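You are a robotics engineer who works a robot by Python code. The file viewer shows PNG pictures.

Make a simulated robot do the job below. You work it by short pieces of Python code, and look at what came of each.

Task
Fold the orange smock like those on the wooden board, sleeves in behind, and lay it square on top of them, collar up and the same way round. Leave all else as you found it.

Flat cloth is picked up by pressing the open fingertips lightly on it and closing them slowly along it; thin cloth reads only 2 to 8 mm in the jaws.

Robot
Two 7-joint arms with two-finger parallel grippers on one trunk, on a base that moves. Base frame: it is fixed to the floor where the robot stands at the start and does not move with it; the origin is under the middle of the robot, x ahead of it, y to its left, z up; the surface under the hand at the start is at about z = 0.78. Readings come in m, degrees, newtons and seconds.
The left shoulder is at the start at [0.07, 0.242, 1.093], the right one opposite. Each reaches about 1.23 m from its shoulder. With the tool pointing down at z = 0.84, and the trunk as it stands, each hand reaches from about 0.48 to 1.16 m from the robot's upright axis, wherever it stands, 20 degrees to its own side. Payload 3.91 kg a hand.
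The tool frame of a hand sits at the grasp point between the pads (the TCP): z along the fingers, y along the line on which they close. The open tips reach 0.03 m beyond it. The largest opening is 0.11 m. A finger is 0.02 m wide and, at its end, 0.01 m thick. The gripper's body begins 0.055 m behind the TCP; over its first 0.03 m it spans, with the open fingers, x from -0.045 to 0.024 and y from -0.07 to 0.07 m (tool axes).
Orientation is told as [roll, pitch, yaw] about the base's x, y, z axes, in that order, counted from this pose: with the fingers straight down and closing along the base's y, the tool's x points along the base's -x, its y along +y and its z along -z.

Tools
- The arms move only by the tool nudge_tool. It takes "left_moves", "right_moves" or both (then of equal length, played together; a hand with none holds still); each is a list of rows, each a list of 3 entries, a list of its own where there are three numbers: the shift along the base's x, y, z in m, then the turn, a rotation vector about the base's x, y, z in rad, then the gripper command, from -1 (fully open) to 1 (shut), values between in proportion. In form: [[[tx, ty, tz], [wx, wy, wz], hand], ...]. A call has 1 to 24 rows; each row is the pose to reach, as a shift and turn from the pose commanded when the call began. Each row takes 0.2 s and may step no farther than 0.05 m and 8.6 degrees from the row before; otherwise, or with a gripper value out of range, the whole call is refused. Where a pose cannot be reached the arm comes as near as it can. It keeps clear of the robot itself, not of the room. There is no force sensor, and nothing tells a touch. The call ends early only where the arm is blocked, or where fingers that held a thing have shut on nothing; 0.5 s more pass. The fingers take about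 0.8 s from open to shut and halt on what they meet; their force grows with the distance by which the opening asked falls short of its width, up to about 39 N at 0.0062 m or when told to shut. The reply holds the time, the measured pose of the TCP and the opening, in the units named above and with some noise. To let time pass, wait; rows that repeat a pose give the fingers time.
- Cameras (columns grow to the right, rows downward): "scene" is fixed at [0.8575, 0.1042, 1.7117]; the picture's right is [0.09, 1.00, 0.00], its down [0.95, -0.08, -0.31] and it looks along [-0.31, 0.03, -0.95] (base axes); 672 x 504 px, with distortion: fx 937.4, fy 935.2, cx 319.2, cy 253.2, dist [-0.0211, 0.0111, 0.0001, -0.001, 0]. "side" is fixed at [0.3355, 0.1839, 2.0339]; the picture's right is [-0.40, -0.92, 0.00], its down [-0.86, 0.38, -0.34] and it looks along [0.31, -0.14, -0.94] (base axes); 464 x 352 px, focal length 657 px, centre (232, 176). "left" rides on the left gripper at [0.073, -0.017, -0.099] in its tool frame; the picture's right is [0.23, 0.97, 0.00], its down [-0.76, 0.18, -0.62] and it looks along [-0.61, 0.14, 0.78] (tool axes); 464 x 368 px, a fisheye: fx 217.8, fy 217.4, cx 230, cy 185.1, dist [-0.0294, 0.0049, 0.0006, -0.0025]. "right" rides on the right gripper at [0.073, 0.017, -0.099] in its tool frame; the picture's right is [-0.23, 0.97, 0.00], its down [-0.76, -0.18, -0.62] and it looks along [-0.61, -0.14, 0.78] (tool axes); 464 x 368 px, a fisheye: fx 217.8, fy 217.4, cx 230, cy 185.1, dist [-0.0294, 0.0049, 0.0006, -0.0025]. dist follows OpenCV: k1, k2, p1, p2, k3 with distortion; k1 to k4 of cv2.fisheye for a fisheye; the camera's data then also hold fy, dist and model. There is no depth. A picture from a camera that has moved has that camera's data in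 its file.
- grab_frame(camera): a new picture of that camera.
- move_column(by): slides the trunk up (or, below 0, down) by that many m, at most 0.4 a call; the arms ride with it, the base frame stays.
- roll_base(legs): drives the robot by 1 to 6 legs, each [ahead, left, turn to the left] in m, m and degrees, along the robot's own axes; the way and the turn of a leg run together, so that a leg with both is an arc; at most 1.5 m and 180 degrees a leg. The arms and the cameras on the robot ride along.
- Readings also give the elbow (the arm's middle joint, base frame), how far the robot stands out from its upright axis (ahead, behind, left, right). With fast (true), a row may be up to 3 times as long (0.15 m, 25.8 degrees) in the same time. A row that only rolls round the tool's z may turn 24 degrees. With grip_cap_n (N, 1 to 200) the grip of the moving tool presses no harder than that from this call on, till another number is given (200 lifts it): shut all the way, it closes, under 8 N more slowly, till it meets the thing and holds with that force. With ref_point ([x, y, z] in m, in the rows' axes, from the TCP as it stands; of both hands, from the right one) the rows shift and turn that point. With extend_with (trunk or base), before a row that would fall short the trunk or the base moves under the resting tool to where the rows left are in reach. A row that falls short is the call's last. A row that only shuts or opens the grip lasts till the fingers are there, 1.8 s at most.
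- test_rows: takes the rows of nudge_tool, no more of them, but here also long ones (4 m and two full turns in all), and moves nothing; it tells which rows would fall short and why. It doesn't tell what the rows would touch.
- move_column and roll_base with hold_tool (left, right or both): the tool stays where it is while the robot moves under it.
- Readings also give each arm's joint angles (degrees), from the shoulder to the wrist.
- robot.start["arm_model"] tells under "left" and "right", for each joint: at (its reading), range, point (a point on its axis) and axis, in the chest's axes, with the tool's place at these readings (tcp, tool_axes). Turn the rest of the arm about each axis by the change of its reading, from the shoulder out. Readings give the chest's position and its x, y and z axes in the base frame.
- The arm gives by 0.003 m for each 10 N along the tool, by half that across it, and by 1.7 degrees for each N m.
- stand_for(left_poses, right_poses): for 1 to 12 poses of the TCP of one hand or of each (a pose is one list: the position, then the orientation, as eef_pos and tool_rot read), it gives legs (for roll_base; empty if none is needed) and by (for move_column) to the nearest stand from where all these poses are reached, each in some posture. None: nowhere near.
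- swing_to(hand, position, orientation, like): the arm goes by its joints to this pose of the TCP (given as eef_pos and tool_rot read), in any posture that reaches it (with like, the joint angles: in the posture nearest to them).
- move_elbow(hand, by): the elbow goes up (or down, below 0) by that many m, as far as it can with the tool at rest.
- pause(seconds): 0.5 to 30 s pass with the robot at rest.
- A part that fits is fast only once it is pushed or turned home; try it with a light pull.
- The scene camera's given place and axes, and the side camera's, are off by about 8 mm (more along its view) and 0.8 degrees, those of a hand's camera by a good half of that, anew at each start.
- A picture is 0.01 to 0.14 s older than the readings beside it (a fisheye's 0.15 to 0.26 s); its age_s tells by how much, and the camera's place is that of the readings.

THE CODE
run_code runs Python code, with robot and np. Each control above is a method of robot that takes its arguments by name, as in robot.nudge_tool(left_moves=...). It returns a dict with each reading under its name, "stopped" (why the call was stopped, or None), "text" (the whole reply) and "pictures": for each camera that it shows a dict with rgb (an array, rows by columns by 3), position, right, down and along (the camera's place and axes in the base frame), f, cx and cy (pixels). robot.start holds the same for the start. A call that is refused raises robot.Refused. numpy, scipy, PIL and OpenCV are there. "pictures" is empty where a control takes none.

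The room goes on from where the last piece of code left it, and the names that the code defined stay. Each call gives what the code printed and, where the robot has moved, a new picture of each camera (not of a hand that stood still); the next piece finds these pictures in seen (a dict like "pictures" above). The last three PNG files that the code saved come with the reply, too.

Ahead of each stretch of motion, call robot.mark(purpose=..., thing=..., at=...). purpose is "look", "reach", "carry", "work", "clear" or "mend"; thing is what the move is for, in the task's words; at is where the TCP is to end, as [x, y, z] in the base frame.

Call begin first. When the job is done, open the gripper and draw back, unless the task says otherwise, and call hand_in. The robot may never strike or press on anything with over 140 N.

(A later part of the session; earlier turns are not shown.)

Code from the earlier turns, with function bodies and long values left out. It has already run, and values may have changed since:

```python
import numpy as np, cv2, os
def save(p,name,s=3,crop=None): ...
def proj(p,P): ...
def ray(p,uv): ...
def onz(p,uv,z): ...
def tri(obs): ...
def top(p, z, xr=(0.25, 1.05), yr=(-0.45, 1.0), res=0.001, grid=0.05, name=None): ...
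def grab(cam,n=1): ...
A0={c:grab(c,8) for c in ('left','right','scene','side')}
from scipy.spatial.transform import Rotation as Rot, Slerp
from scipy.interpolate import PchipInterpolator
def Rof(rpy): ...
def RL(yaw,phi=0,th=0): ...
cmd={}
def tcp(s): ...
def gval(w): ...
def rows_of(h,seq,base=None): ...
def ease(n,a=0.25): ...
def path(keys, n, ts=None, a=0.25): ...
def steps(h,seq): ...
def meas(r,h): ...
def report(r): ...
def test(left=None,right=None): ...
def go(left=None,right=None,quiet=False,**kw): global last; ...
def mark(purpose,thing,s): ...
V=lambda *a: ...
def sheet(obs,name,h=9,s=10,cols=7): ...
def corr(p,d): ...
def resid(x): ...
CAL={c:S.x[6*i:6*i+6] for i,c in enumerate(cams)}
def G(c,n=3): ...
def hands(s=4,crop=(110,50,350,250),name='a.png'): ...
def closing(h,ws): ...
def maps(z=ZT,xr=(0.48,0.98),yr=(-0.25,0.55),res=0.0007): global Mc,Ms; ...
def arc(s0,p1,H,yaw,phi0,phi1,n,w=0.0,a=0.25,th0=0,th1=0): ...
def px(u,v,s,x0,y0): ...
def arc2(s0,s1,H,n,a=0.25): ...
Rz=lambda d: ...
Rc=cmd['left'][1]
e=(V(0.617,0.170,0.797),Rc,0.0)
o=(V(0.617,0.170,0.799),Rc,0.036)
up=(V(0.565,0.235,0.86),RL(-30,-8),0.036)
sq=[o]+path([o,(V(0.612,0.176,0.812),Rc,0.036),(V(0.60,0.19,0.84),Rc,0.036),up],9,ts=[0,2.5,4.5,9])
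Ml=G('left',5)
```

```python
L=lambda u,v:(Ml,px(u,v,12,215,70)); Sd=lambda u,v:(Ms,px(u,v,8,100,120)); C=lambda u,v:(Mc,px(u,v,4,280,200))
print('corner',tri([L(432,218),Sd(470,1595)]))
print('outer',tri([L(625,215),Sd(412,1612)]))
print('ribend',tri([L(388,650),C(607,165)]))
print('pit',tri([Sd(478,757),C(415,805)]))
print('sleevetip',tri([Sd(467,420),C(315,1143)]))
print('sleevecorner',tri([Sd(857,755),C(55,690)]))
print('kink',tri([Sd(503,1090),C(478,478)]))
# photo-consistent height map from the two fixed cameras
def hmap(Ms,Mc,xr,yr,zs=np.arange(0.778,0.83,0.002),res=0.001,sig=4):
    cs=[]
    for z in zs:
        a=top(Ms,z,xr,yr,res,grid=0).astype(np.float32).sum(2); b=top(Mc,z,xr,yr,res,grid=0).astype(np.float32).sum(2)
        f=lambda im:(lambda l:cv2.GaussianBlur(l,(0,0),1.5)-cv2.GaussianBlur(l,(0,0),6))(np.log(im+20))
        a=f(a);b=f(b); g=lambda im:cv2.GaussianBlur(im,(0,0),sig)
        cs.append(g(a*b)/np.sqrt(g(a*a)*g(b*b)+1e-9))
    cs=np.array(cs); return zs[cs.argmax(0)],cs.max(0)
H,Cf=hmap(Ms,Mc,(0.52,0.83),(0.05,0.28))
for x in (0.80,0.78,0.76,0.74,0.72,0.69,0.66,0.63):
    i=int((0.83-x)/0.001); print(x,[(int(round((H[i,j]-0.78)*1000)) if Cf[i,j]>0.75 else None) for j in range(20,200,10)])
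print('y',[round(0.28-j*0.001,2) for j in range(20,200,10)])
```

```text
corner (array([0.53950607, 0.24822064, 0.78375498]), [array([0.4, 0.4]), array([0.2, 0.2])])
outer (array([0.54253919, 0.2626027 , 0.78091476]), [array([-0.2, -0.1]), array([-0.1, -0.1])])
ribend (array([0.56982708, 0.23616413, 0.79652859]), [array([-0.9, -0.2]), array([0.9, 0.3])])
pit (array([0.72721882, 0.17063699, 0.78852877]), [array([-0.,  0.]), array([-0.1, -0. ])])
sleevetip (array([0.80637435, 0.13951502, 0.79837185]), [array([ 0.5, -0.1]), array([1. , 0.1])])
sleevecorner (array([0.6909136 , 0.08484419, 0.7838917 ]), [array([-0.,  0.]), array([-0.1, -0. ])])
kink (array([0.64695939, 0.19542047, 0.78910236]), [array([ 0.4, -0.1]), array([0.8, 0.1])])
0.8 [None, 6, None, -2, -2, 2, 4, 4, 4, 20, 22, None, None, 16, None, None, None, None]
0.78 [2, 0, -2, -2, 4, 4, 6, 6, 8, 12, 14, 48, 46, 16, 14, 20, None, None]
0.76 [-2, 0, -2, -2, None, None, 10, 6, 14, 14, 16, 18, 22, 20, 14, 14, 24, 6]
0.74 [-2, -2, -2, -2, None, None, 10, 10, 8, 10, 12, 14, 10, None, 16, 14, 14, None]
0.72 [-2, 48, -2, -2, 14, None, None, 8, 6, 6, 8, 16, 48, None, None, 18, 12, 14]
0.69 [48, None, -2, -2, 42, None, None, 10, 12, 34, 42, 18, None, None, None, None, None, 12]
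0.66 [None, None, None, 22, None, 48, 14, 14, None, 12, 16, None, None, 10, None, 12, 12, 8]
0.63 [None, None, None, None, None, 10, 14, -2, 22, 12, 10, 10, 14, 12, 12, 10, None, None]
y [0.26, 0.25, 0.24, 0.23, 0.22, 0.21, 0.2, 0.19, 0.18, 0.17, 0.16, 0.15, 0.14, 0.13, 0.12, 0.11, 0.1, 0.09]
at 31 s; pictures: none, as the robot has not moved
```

```python
OFF={'left':V(0.001,0.001,-0.0018),'right':V(0.001,0.0017,-0.0012)}
def fingerpose(h,P,R,w,side):
    # P: true place of the pad's tip edge of the finger on tool-y side `side`
    return (P+OFF[h]-side*R.apply([0,1,0])*max(w,0.002)/2,R,w)
Rh=RL(0,35)
e=fingerpose('left',V(0.553,0.226,0.7895),Rh,0.032,-1)
m=fingerpose('left',V(0.553,0.218,0.812),RL(-6,27),0.032,-1)
sq=path([cmd['left'],m,e],11)
print(steps('left',sq),test(left=sq))
mark('reach','the left hem corner of the orange smock',e)
r=go(left=sq)
Ml=G('left',5); save(Ml,'c.png',7,(160,70,330,200))
```

```text
(np.float64(0.011), np.float64(5.89)) every row is in reach
t 33.1 stopped None out [0.72, 0.27, 0.65, 0.78] chest [0.0091, -0.0012, 1.0924]
left tip [0.5532 0.2388 0.7986] err mm [-0.8 -1.3  1.7] rot err [ 0.1 -0.1 -0.3] w 0.0332 elbow [0.496, 0.555, 1.214] q [108.6, 38.5, -125.4, 130.6, 84.5, -97.9, 88.7]
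right tip [ 0.6529 -0.2013  0.7862] err mm [-1.1 -2.3  2.2] rot err [0.1 0.1 0. ] w 0.0032 elbow [0.351, -0.698, 1.007] q [71.7, 61.1, -80.0, 119.9, 93.0, -67.8, -34.9]
at 33 s; pictures: scene, left, side, c.png
```

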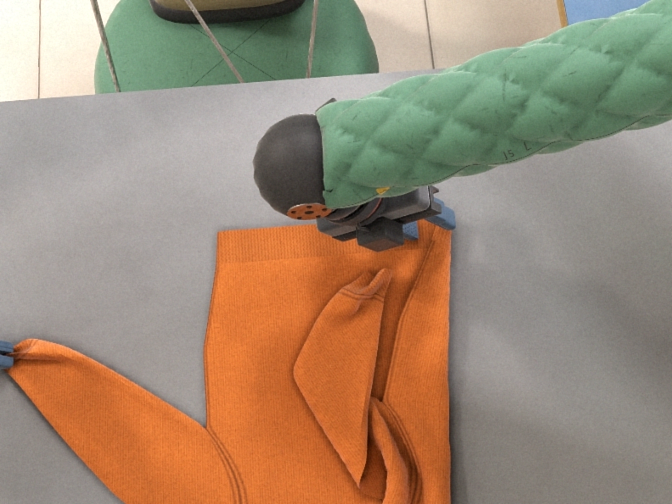

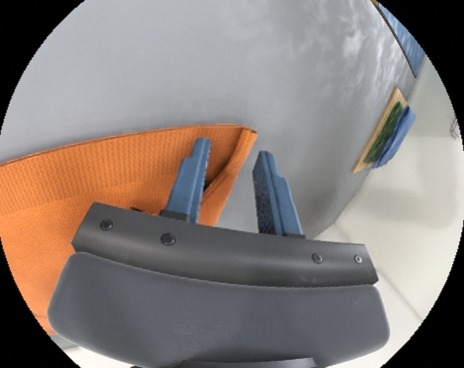

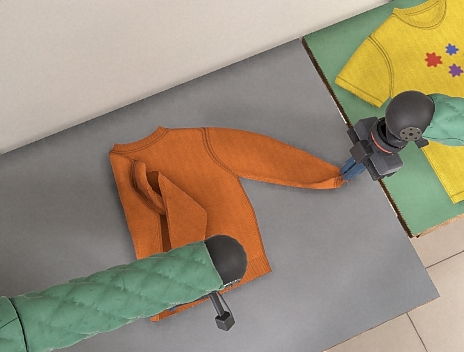

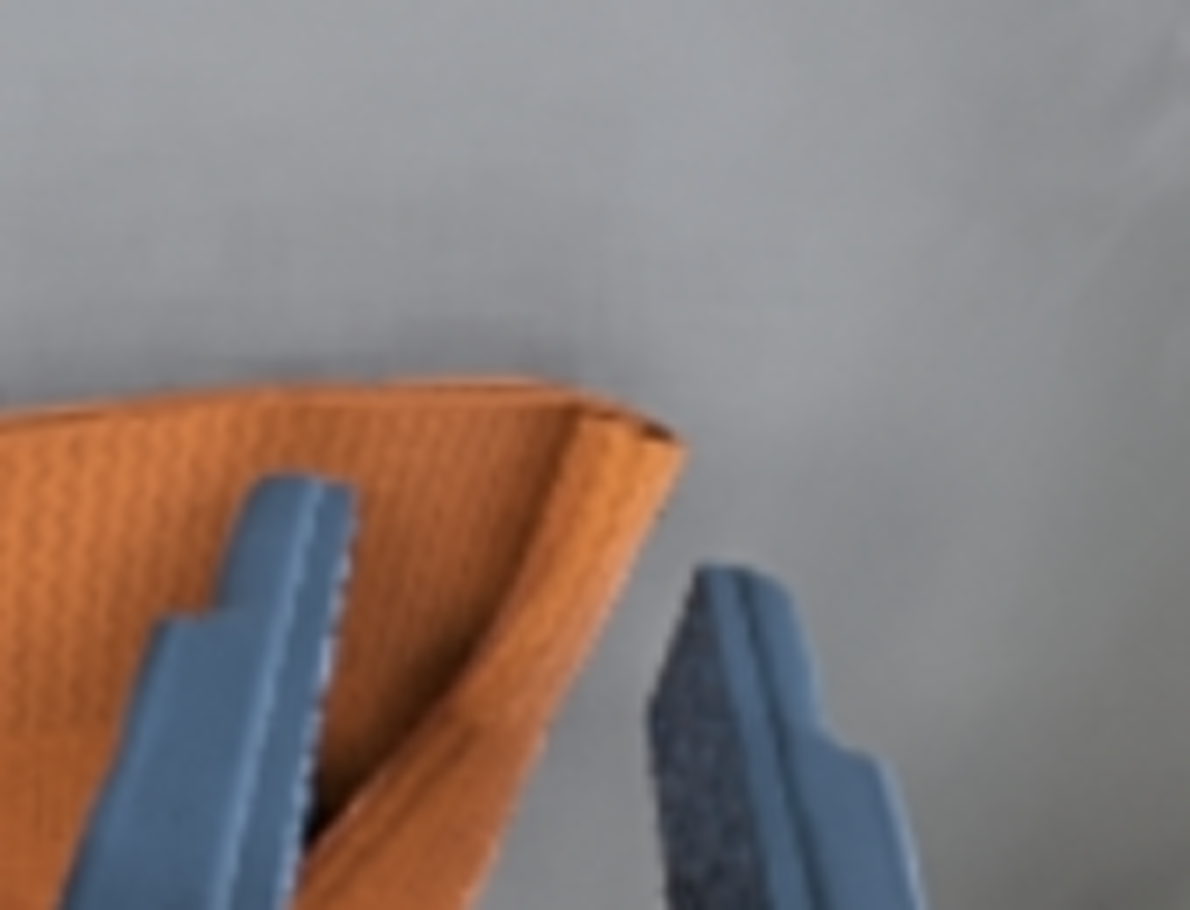

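```python
B1=Ml
L2=lambda u,v:(B1,px(u,v,7,160,70))
print('corner',tri([L2(583,408),Sd(470,1595)]))
print('outer',tri([L2(685,442),Sd(412,1612)]))
print('ribend',tri([L2(450,700),C(607,165)]))
save(B1,'a.png',12,(340,75,430,185))
```

```text
corner (array([0.53745248, 0.24876931, 0.7902144 ]), [array([-1.,  2.]), array([-0. ,  0.9])])
outer (array([0.53972918, 0.26196535, 0.79324634]), [array([-0.4,  0.7]), array([-0. ,  0.4])])
ribend (array([0.56807474, 0.23673659, 0.79460173]), [array([-1.6,  0.7]), array([ 1. , -0.8])])
at 33 s; pictures: a.png
```

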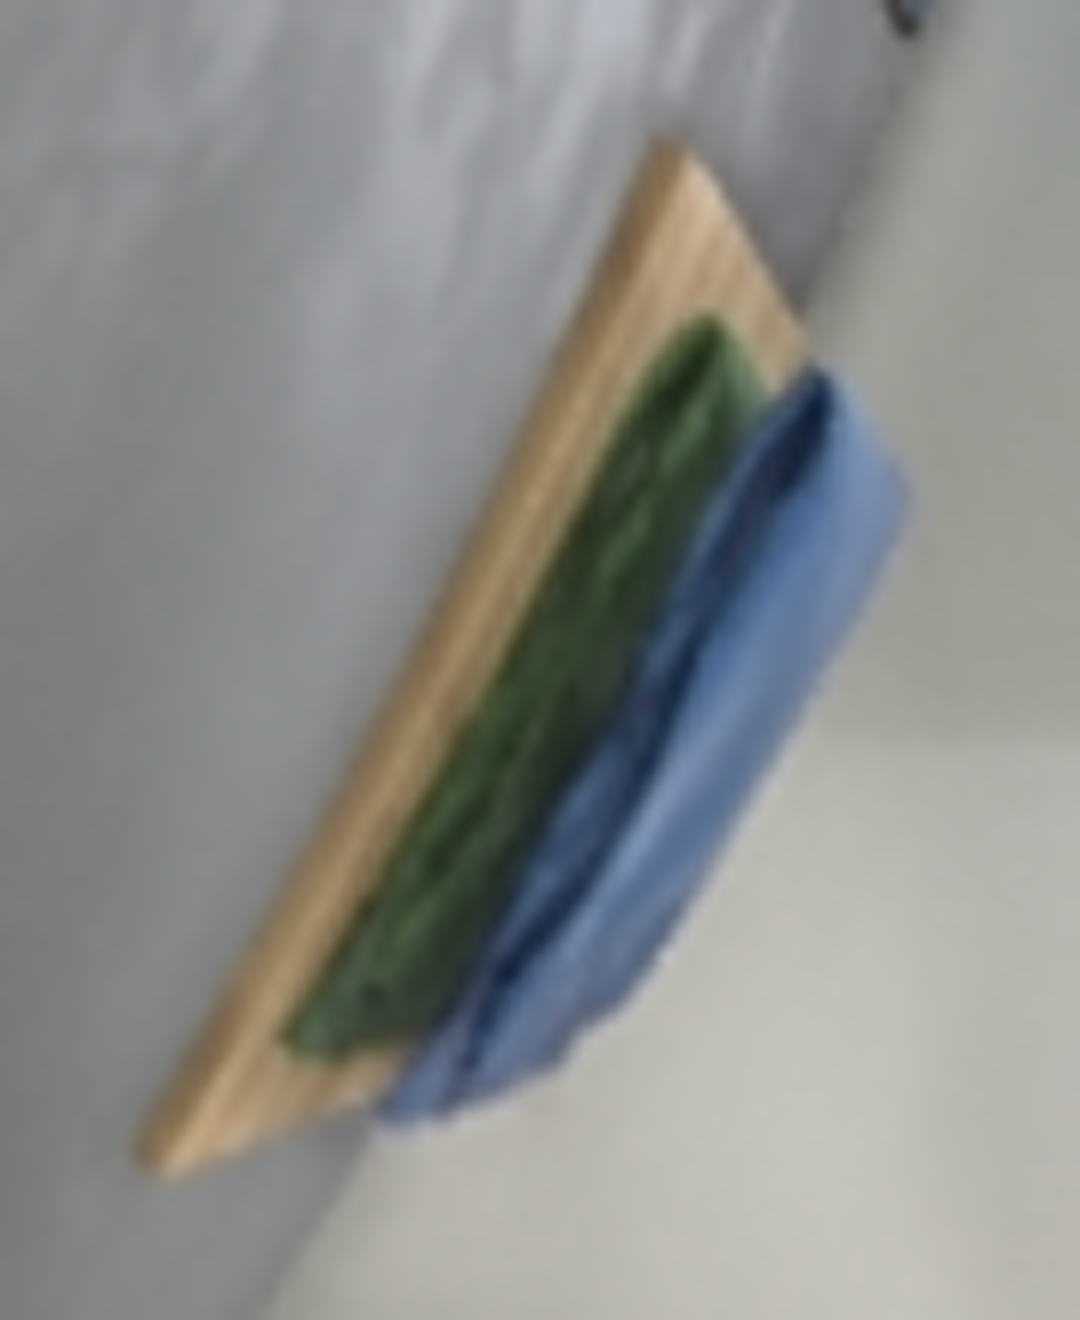

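```python
B0=corr(A0['left'],CAL['left'])
a=lambda u,v:(B0,px(u,v,7,300,15)); b=lambda u,v:(B1,px(u,v,12,340,75))
for n,p,q in (('board near',(546,106),(685,145)),('board far',(160,945),(170,1180)),('green near',(635,268),(712,315)),('green far',(280,860),(285,1045)),
  ('blue near',(680,255),(825,368)),('blue hem far',(318,900),(378,1118)),('blue shoulder',(402,850),(470,1060)),('blue near left',(1040,620),(915,495)),('blue far left sh',(790,1070),(625,1005)),('blue far left hem',(750,1125),(560,1065))):
    X,e=tri([a(*p),b(*q)]); print(n,X.round(4),e)
```

```text
board near [0.4361 0.6378 0.7839] [array([ 0., -0.]), array([-0.,  0.])]
board far [0.659  0.6231 0.7879] [array([ 0.1, -0.2]), array([-0.1,  0.1])]
green near [0.4611 0.6659 0.7951] [array([ 0.1, -0.2]), array([-0.1,  0.2])]
green far [0.6284 0.6415 0.79  ] [array([ 0.2, -0.2]), array([-0.1,  0.2])]
blue near [0.4583 0.6564 0.8206] [array([ 0.3, -0.4]), array([-0.2,  0.3])]
blue hem far [0.6269 0.6389 0.8142] [array([ 0. , -0.1]), array([-0.,  0.])]
blue shoulder [0.6074 0.6467 0.8228] [array([-0.2,  0.3]), array([ 0.1, -0.2])]
blue near left [0.4665 0.8115 0.8309] [array([ 0.3, -0.5]), array([-0.3,  0.3])]
blue far left sh [0.6143 0.8065 0.8269] [array([ 0.3, -0.4]), array([-0.2,  0.3])]
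blue far left hem [0.6379 0.8145 0.8195] [array([-0.1,  0.1]), array([ 0. , -0.1])]
at 33 s; pictures: none, as the robot has not moved
```

```python
P=V(0.564,0.247,0.7878)
sq=[fingerpose('left',V(0.560,0.227,0.7882),Rh,0.032,-1),fingerpose('left',V(0.564,0.232,0.7878),Rh,0.032,-1),fingerpose('left',V(0.564,0.240,0.7878),Rh,0.032,-1),fingerpose('left',P,Rh,0.032,-1)]
sq+=[fingerpose('left',P,Rh,w,-1) for w in (0.026,0.020,0.014,0.007,0.0)]
mark('reach','the left hem corner of the orange smock',sq[-1])
r=go(left=sq)
Ml=G('left',5); save(Ml,'c.png',7,(160,70,330,200))
```

```text
t 35.2 stopped None out [0.72, 0.27, 0.65, 0.78] chest [0.009, -0.0011, 1.0919]
left tip [0.5639 0.2473 0.7891] err mm [-1.1 -1.5  2.6] rot err [ 0.4 -0.1  0. ] w 0.0018 elbow [0.495, 0.558, 1.21] q [108.3, 38.8, -126.4, 129.2, 83.5, -97.3, 87.5]
right tip [ 0.653  -0.2013  0.7862] err mm [-1.  -2.3  2.2] rot err [0.1 0.1 0. ] w 0.0032 elbow [0.351, -0.698, 1.007] q [71.7, 61.1, -80.0, 119.9, 93.1, -67.8, -34.9]
at 35 s; pictures: scene, left, side, c.png
```

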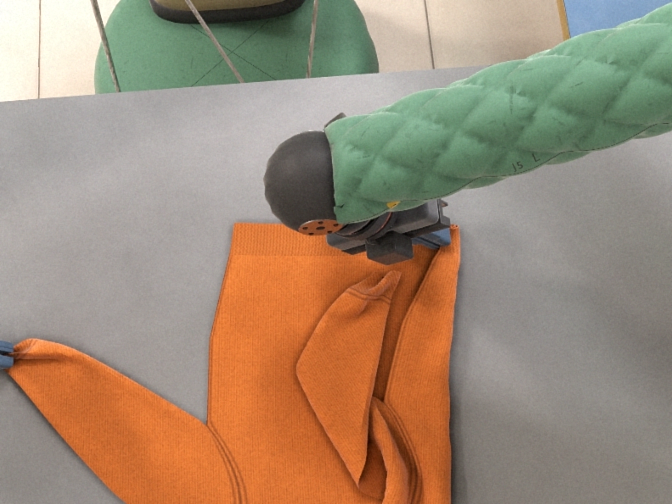

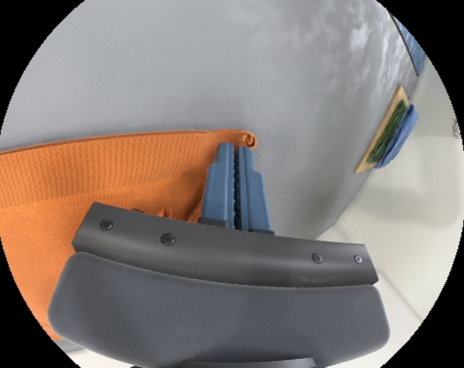

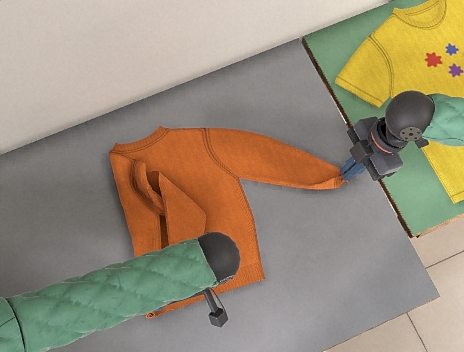

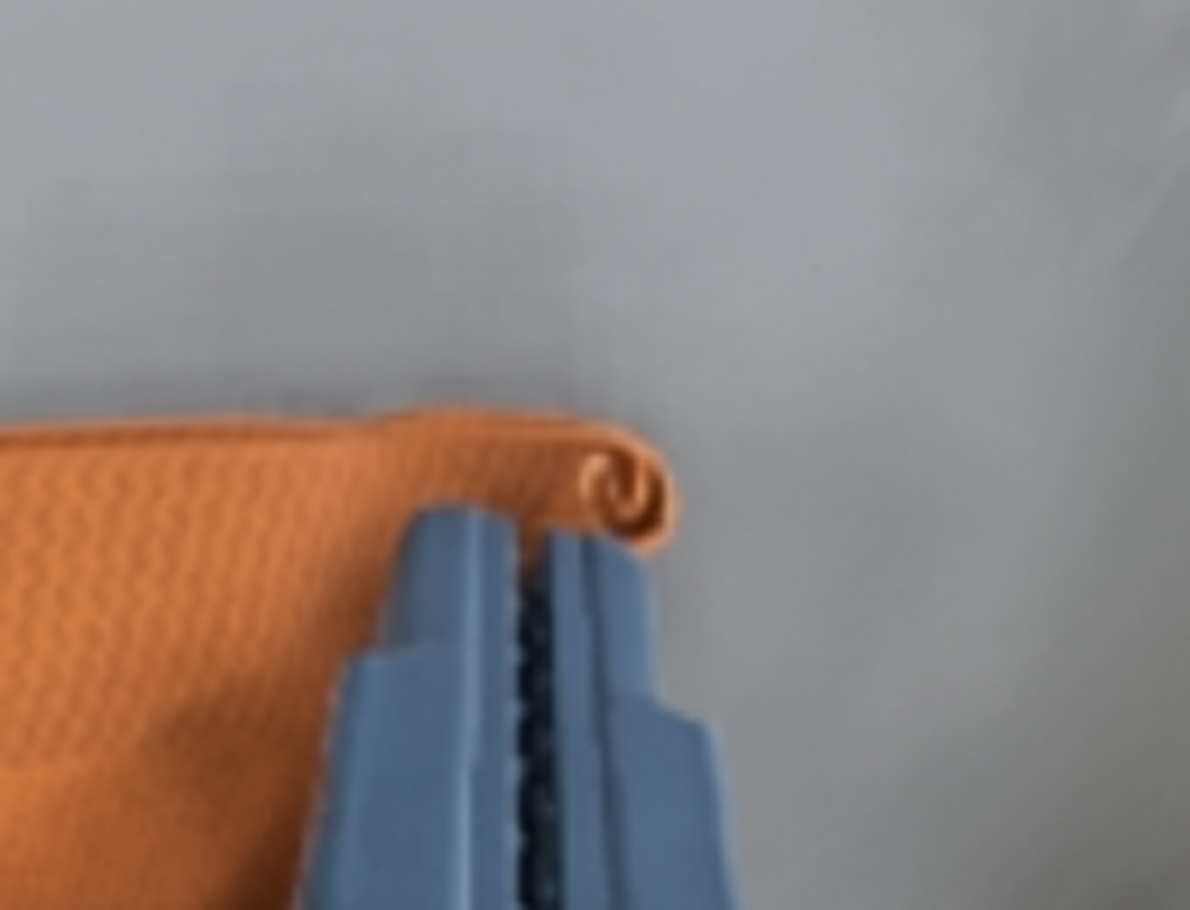

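```python
maps(z=0.786,xr=(0.5,0.93),yr=(-0.1,0.35),res=0.0005)
```

```text
at 37 s; pictures: a.png, b.png
```

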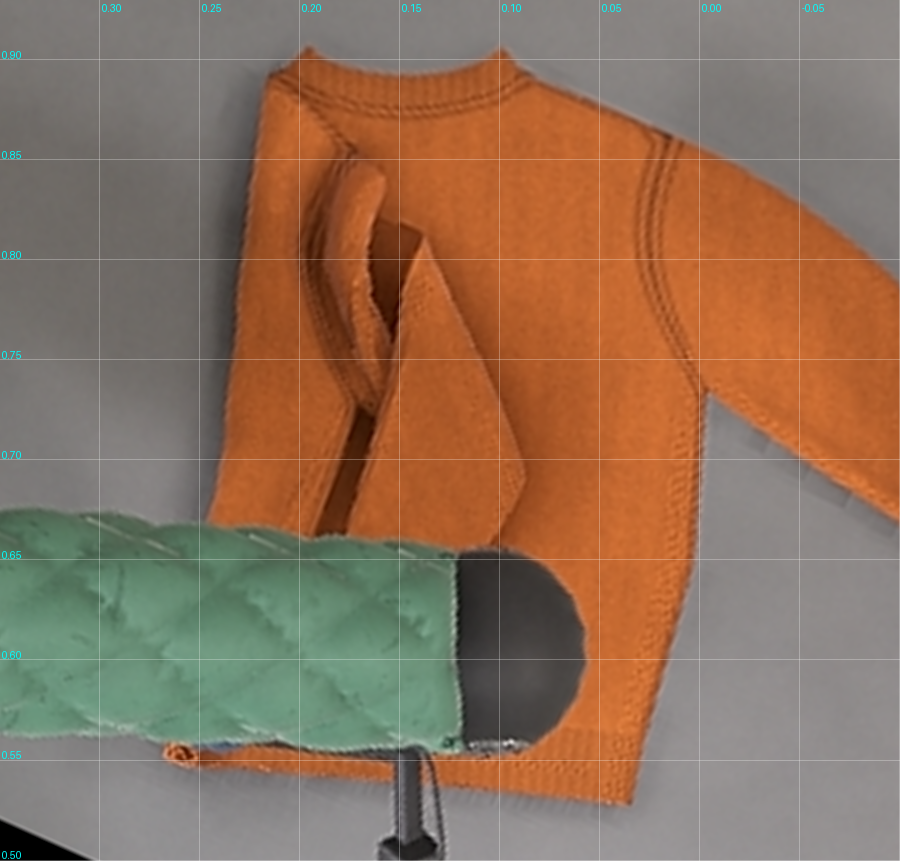

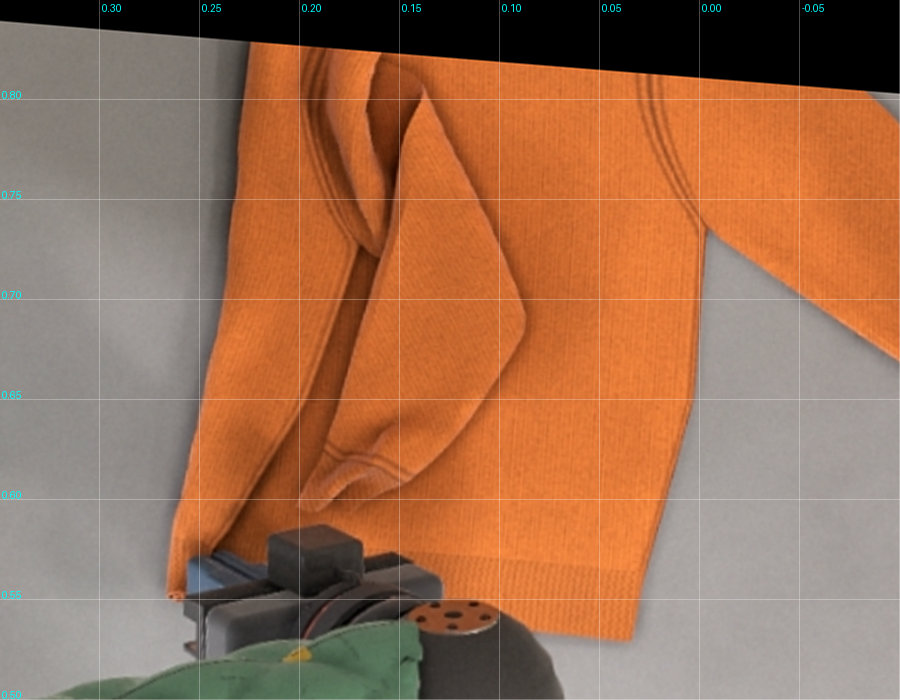

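```python
T0=cmd['left'][0]
k=[cmd['left'],(T0+V(-0.010,-0.016,0.0),Rh,0),(T0+V(-0.012,-0.026,0.014),Rh,0),(T0+V(-0.013,-0.048,0.012),RL(0,38),0)]
sq=path(k[:2],3,a=0.4)+path(k[1:],6,a=0.3)
mark('work','fold the left hem corner of the orange smock in',sq[-1])
print(test(left=sq))
r=go(left=sq)
maps(z=0.786,xr=(0.5,0.93),yr=(-0.1,0.35),res=0.0005)
Ml=G('left',5); save(Ml,'c.png',7,(160,70,330,200))
```

```text
every row is in reach
t 39.1 stopped None out [0.72, 0.27, 0.6, 0.79] chest [0.0092, -0.0015, 1.0923]
left tip [0.5507 0.1993 0.8004] err mm [-1.3 -1.5  1.8] rot err [-0.2 -0.2 -0. ] w 0.0018 elbow [0.527, 0.506, 1.217] q [107.6, 32.4, -124.1, 129.0, 87.9, -99.6, 93.0]
right tip [ 0.6529 -0.2013  0.7862] err mm [-1.1 -2.3  2.2] rot err [0.1 0.1 0. ] w 0.0032 elbow [0.351, -0.698, 1.007] q [71.7, 61.1, -80.0, 119.9, 93.0, -67.8, -34.8]
at 39 s; pictures: scene, left, side, a.png, b.png, c.png
```

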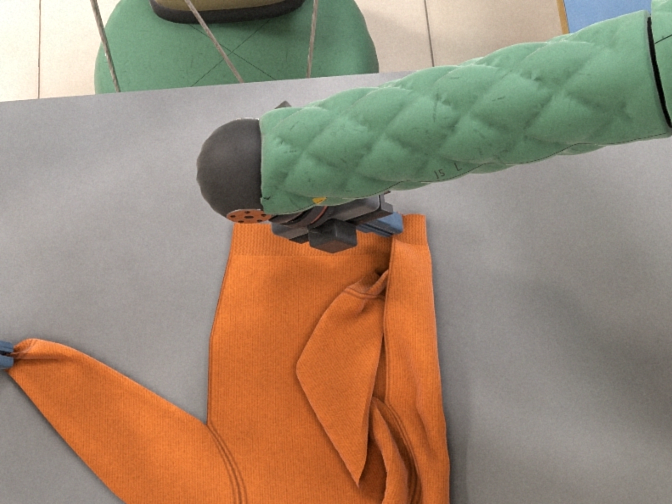

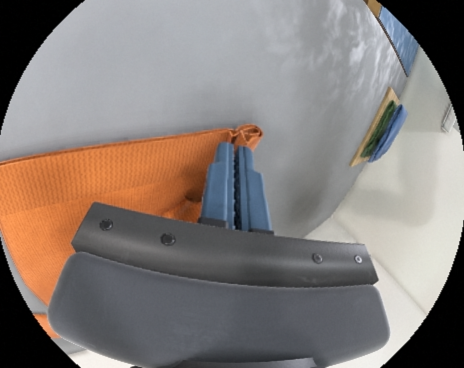

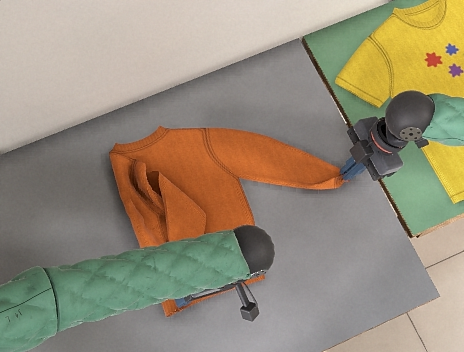

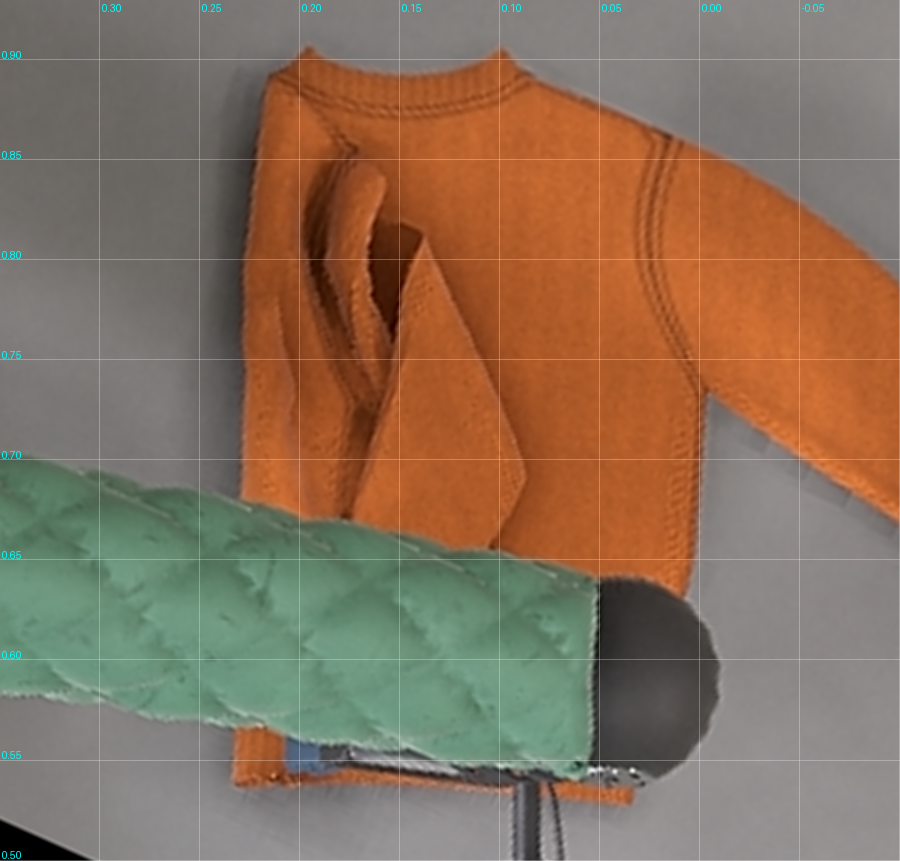

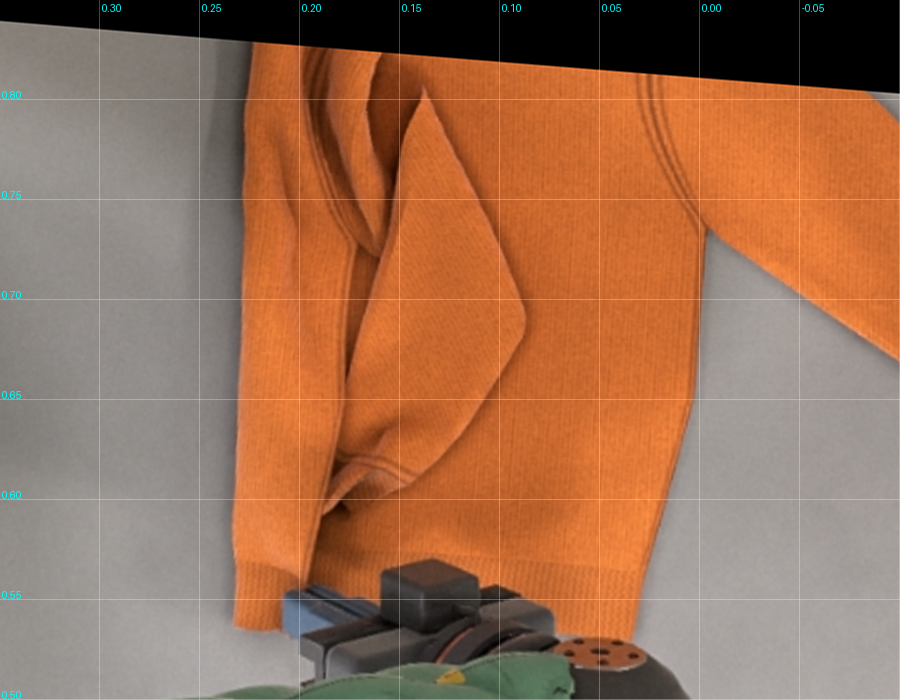

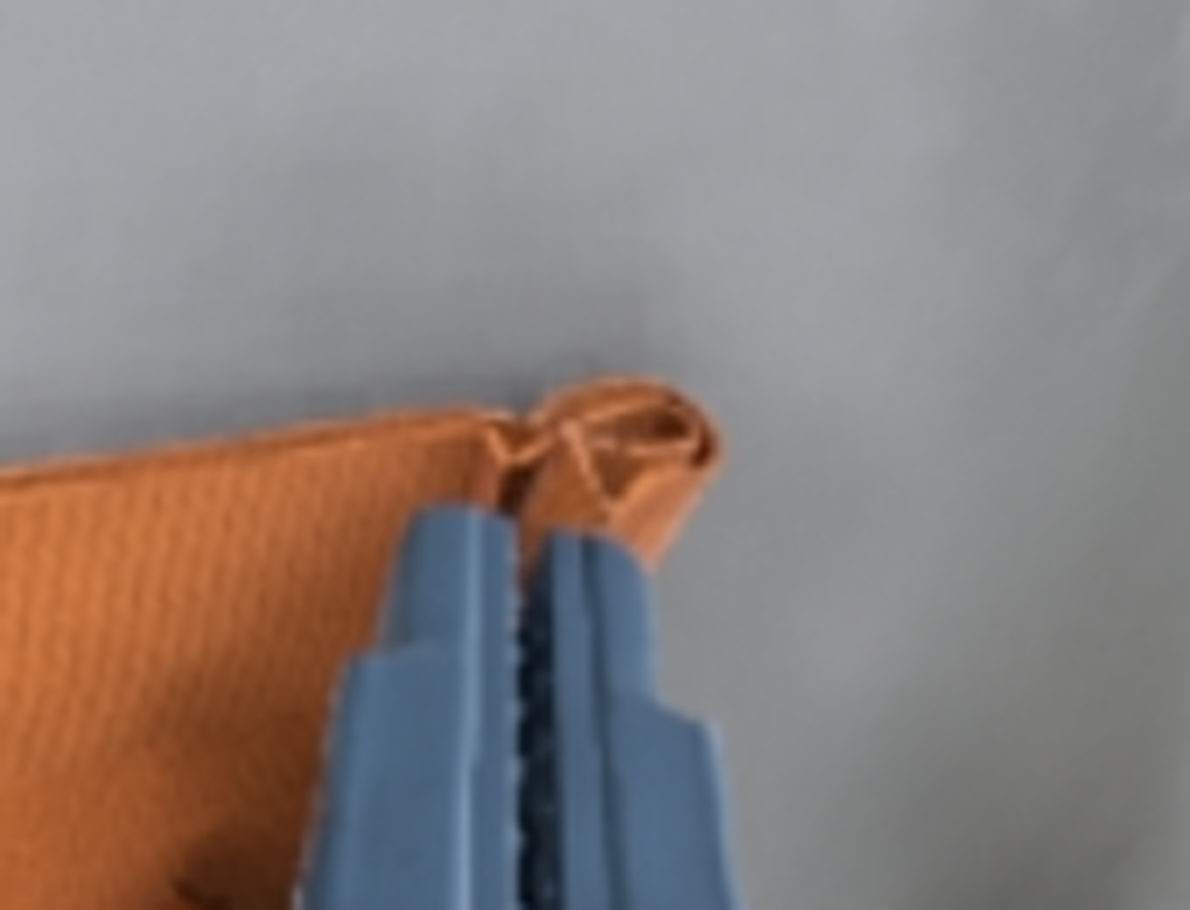

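```python
R38=RL(0,38); P=V(0.551,0.196,0.7945)
sq=[fingerpose('left',V(0.551,0.197,0.797),R38,0.0,-1),fingerpose('left',P,R38,0.0,-1)]
sq+=[fingerpose('left',P,R38,w,-1) for w in (0.008,0.016)]
o=fingerpose('left',V(0.551,0.194,0.7955),R38,0.02,-1)
wait=(V(0.50,0.40,0.875),RL(0,-12,-10),0.04)
sq+=[o]+path([o,fingerpose('left',V(0.548,0.184,0.812),R38,0.022,-1),(V(0.535,0.205,0.85),RL(0,30),0.028),(V(0.51,0.30,0.875),RL(0,10,-5),0.034),wait],14,ts=[0,2.5,5,9,14])
print(steps('left',sq),test(left=sq))
mark('clear','the left hem corner of the orange smock',wait)
r=go(left=sq)
maps(z=0.786,xr=(0.5,0.93),yr=(-0.25,0.35),res=0.0005)
```

```text
(np.float64(0.0405), np.float64(6.39)) every row is in reach
t 43.9 stopped None out [0.72, 0.27, 0.87, 0.78] chest [0.0064, 0.001, 1.0914]
left tip [0.4993 0.3988 0.8771] err mm [-0.7 -1.2  2.1] rot err [-0.1 -0.1 -0. ] w 0.0378 elbow [0.089, 0.784, 1.082] q [118.4, 92.2, -117.8, 139.1, 90.5, -75.4, 45.9]
right tip [ 0.6529 -0.2006  0.7863] err mm [-1.1 -1.6  2.3] rot err [-0.2  0.2  0.1] w 0.0032 elbow [0.352, -0.697, 1.006] q [71.7, 60.9, -80.1, 119.5, 93.2, -68.0, -35.0]
at 44 s; pictures: scene, left, side, a.png, b.png
```

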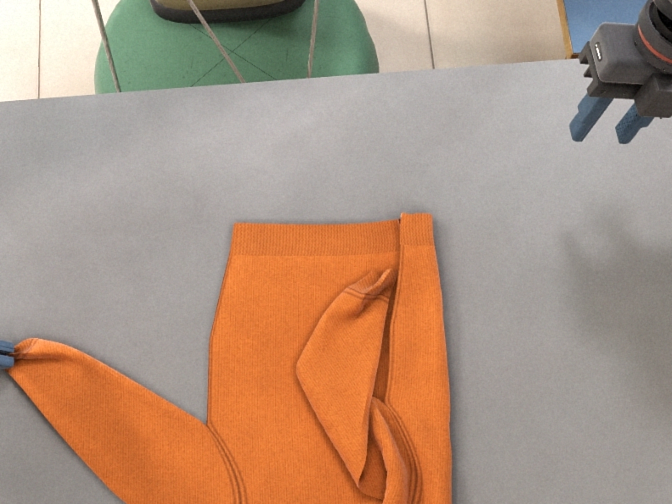

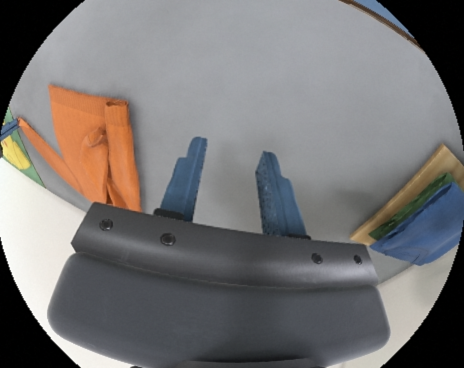

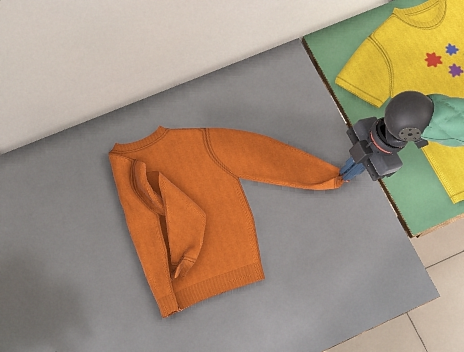

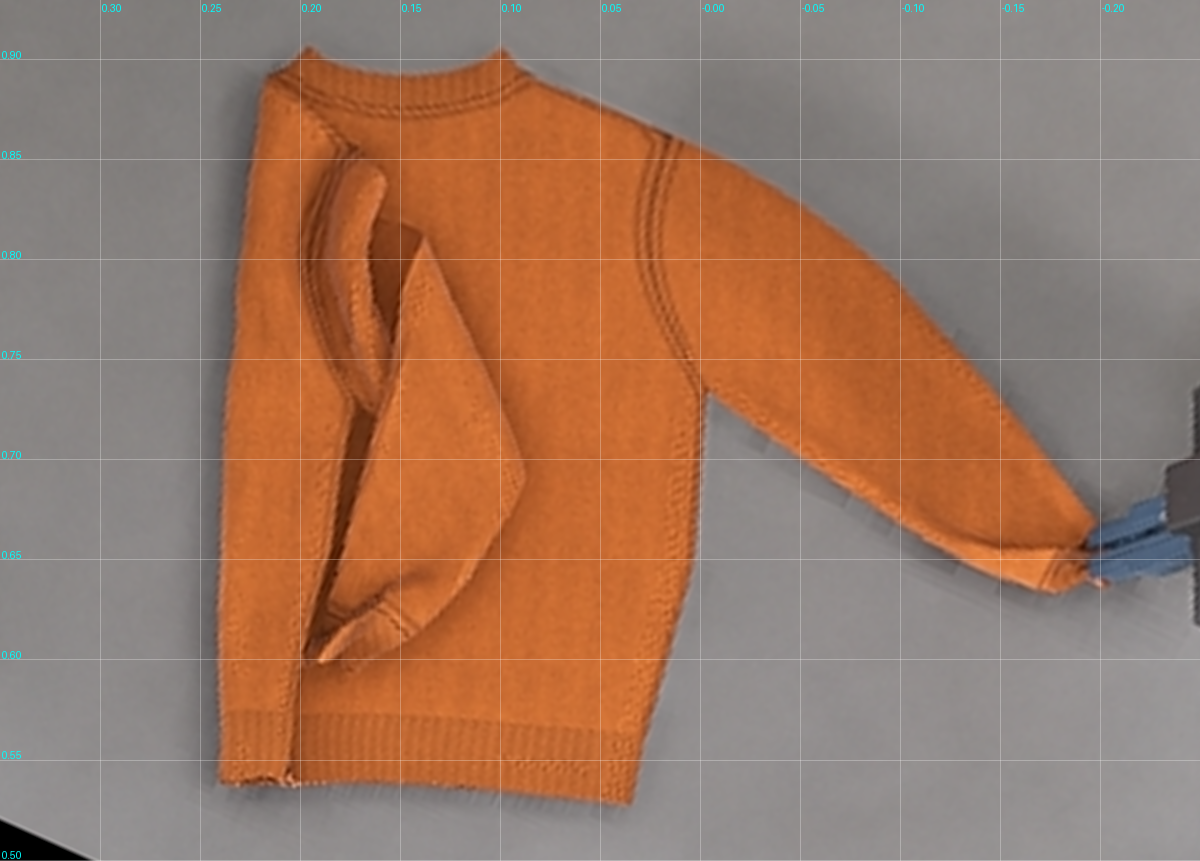

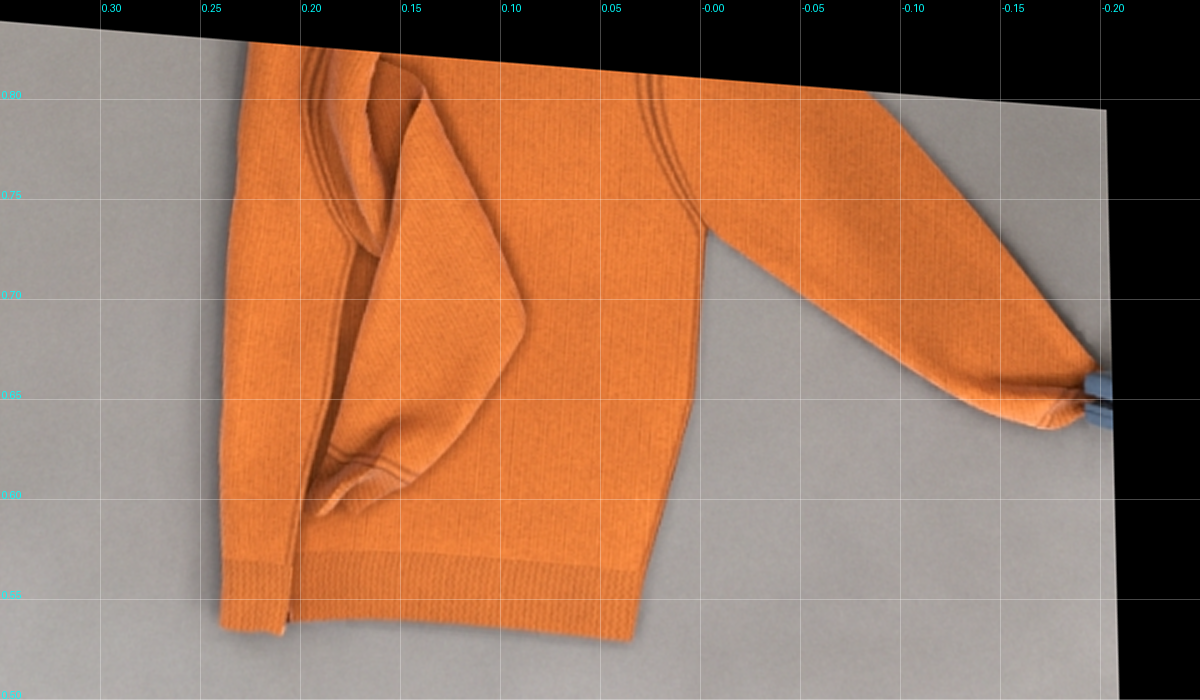

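```python
u=np.clip(ease(24,0.2),0,1); th=u*172
rr=PchipInterpolator([0,30,60,90,120,150,172],[0.265,0.248,0.236,0.229,0.224,0.222,0.226])(th)
xx=PchipInterpolator([0,30,60,90,120,172],[0.654,0.68,0.71,0.725,0.73,0.73])(th)
sq=[(V(x,0.066-r_*np.cos(np.radians(t)),0.784+r_*np.sin(np.radians(t))),RL(90-12*f,25-52*f),0.0) for x,r_,t,f in zip(xx,rr,th,u)]
print(sq[-1][0],steps('right',sq)); t=test(right=sq); print(t)
if t.startswith('every'):
    mark('work','fold the right sleeve and side of the orange smock in',sq[-1])
    r=go(right=sq)
    maps(z=0.787,xr=(0.5,0.93),yr=(-0.1,0.4),res=0.0005)
```

```text
[0.73       0.28980058 0.81545312] (np.float64(0.0391), np.float64(2.63))
every row is in reach
t 49.1 stopped None out [0.79, 0.27, 0.88, 0.32] chest [0.0086, 0.0069, 1.092]
left tip [0.4989 0.3992 0.8764] err mm [-1.1 -0.8  1.4] rot err [-0.1 -0.1 -0. ] w 0.0378 elbow [0.091, 0.784, 1.084] q [118.5, 92.0, -117.7, 139.7, 90.2, -75.6, 46.8]
right tip [0.7284 0.2891 0.8161] err mm [-1.6 -0.7  0.6] rot err [-0.   0.1  0.1] w 0.0032 elbow [0.588, -0.087, 1.132] q [95.5, -12.9, -106.1, 67.7, 96.3, -102.3, 0.5]
at 49 s; pictures: scene, right, side, a.png, b.png
```

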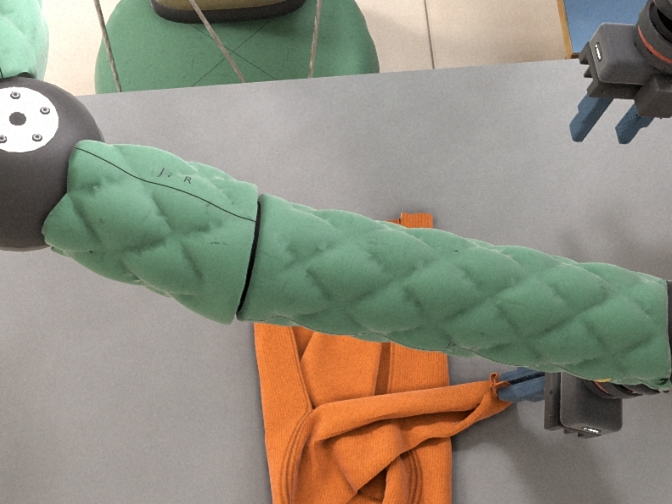

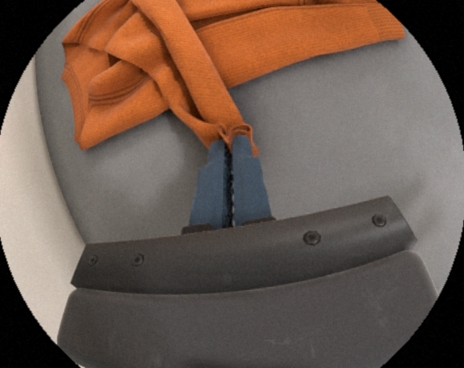

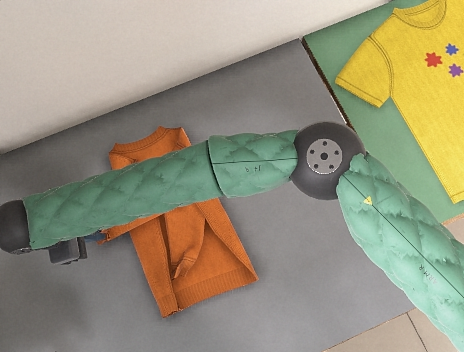

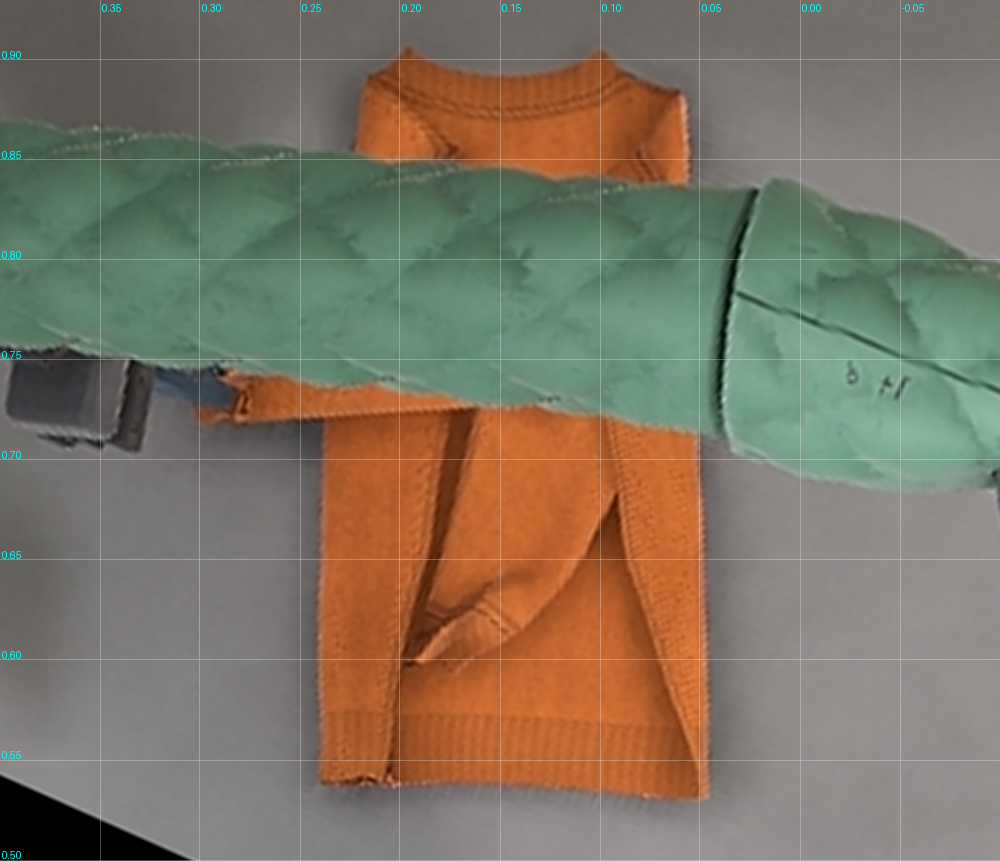

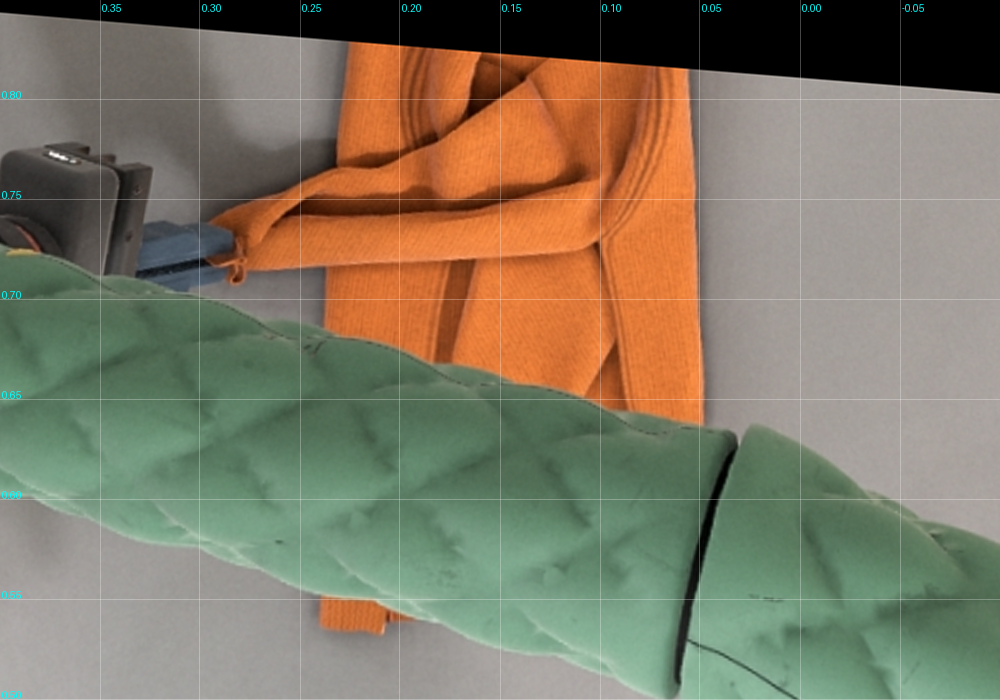

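```python
e=(V(0.742,0.321,0.818),RL(78,-25),0.0)
sq=path([cmd['right'],e],5,a=0.4)
el=(V(0.50,0.32,0.87),RL(0,-4,-12),0.04)
sl=path([cmd['left'],el],5,a=0.4)
t=test(sl,sq); print(t)
if t.startswith('every'):
    mark('work','fold the right side of the orange smock in',e)
    r=go(sl,sq)
    maps(z=0.787,xr=(0.5,0.93),yr=(-0.1,0.4),res=0.0005)
```

```text
every row is in reach
t 50.7 stopped None out [0.8, 0.27, 0.86, 0.32] chest [0.009, 0.0066, 1.0921]
left tip [0.5003 0.32   0.8723] err mm [0.3 0.  2.3] rot err [-0.2 -0.  -0. ] w 0.0378 elbow [0.204, 0.765, 1.145] q [118.6, 78.1, -120.5, 145.0, 81.4, -75.4, 66.6]
right tip [0.7411 0.3201 0.8189] err mm [-0.9 -0.9  0.9] rot err [ 0.1 -0.1  0.1] w 0.0032 elbow [0.579, -0.06, 1.125] q [94.7, -15.9, -105.0, 62.1, 95.4, -101.6, -1.9]
at 51 s; pictures: scene, right, left, side, a.png, b.png
```

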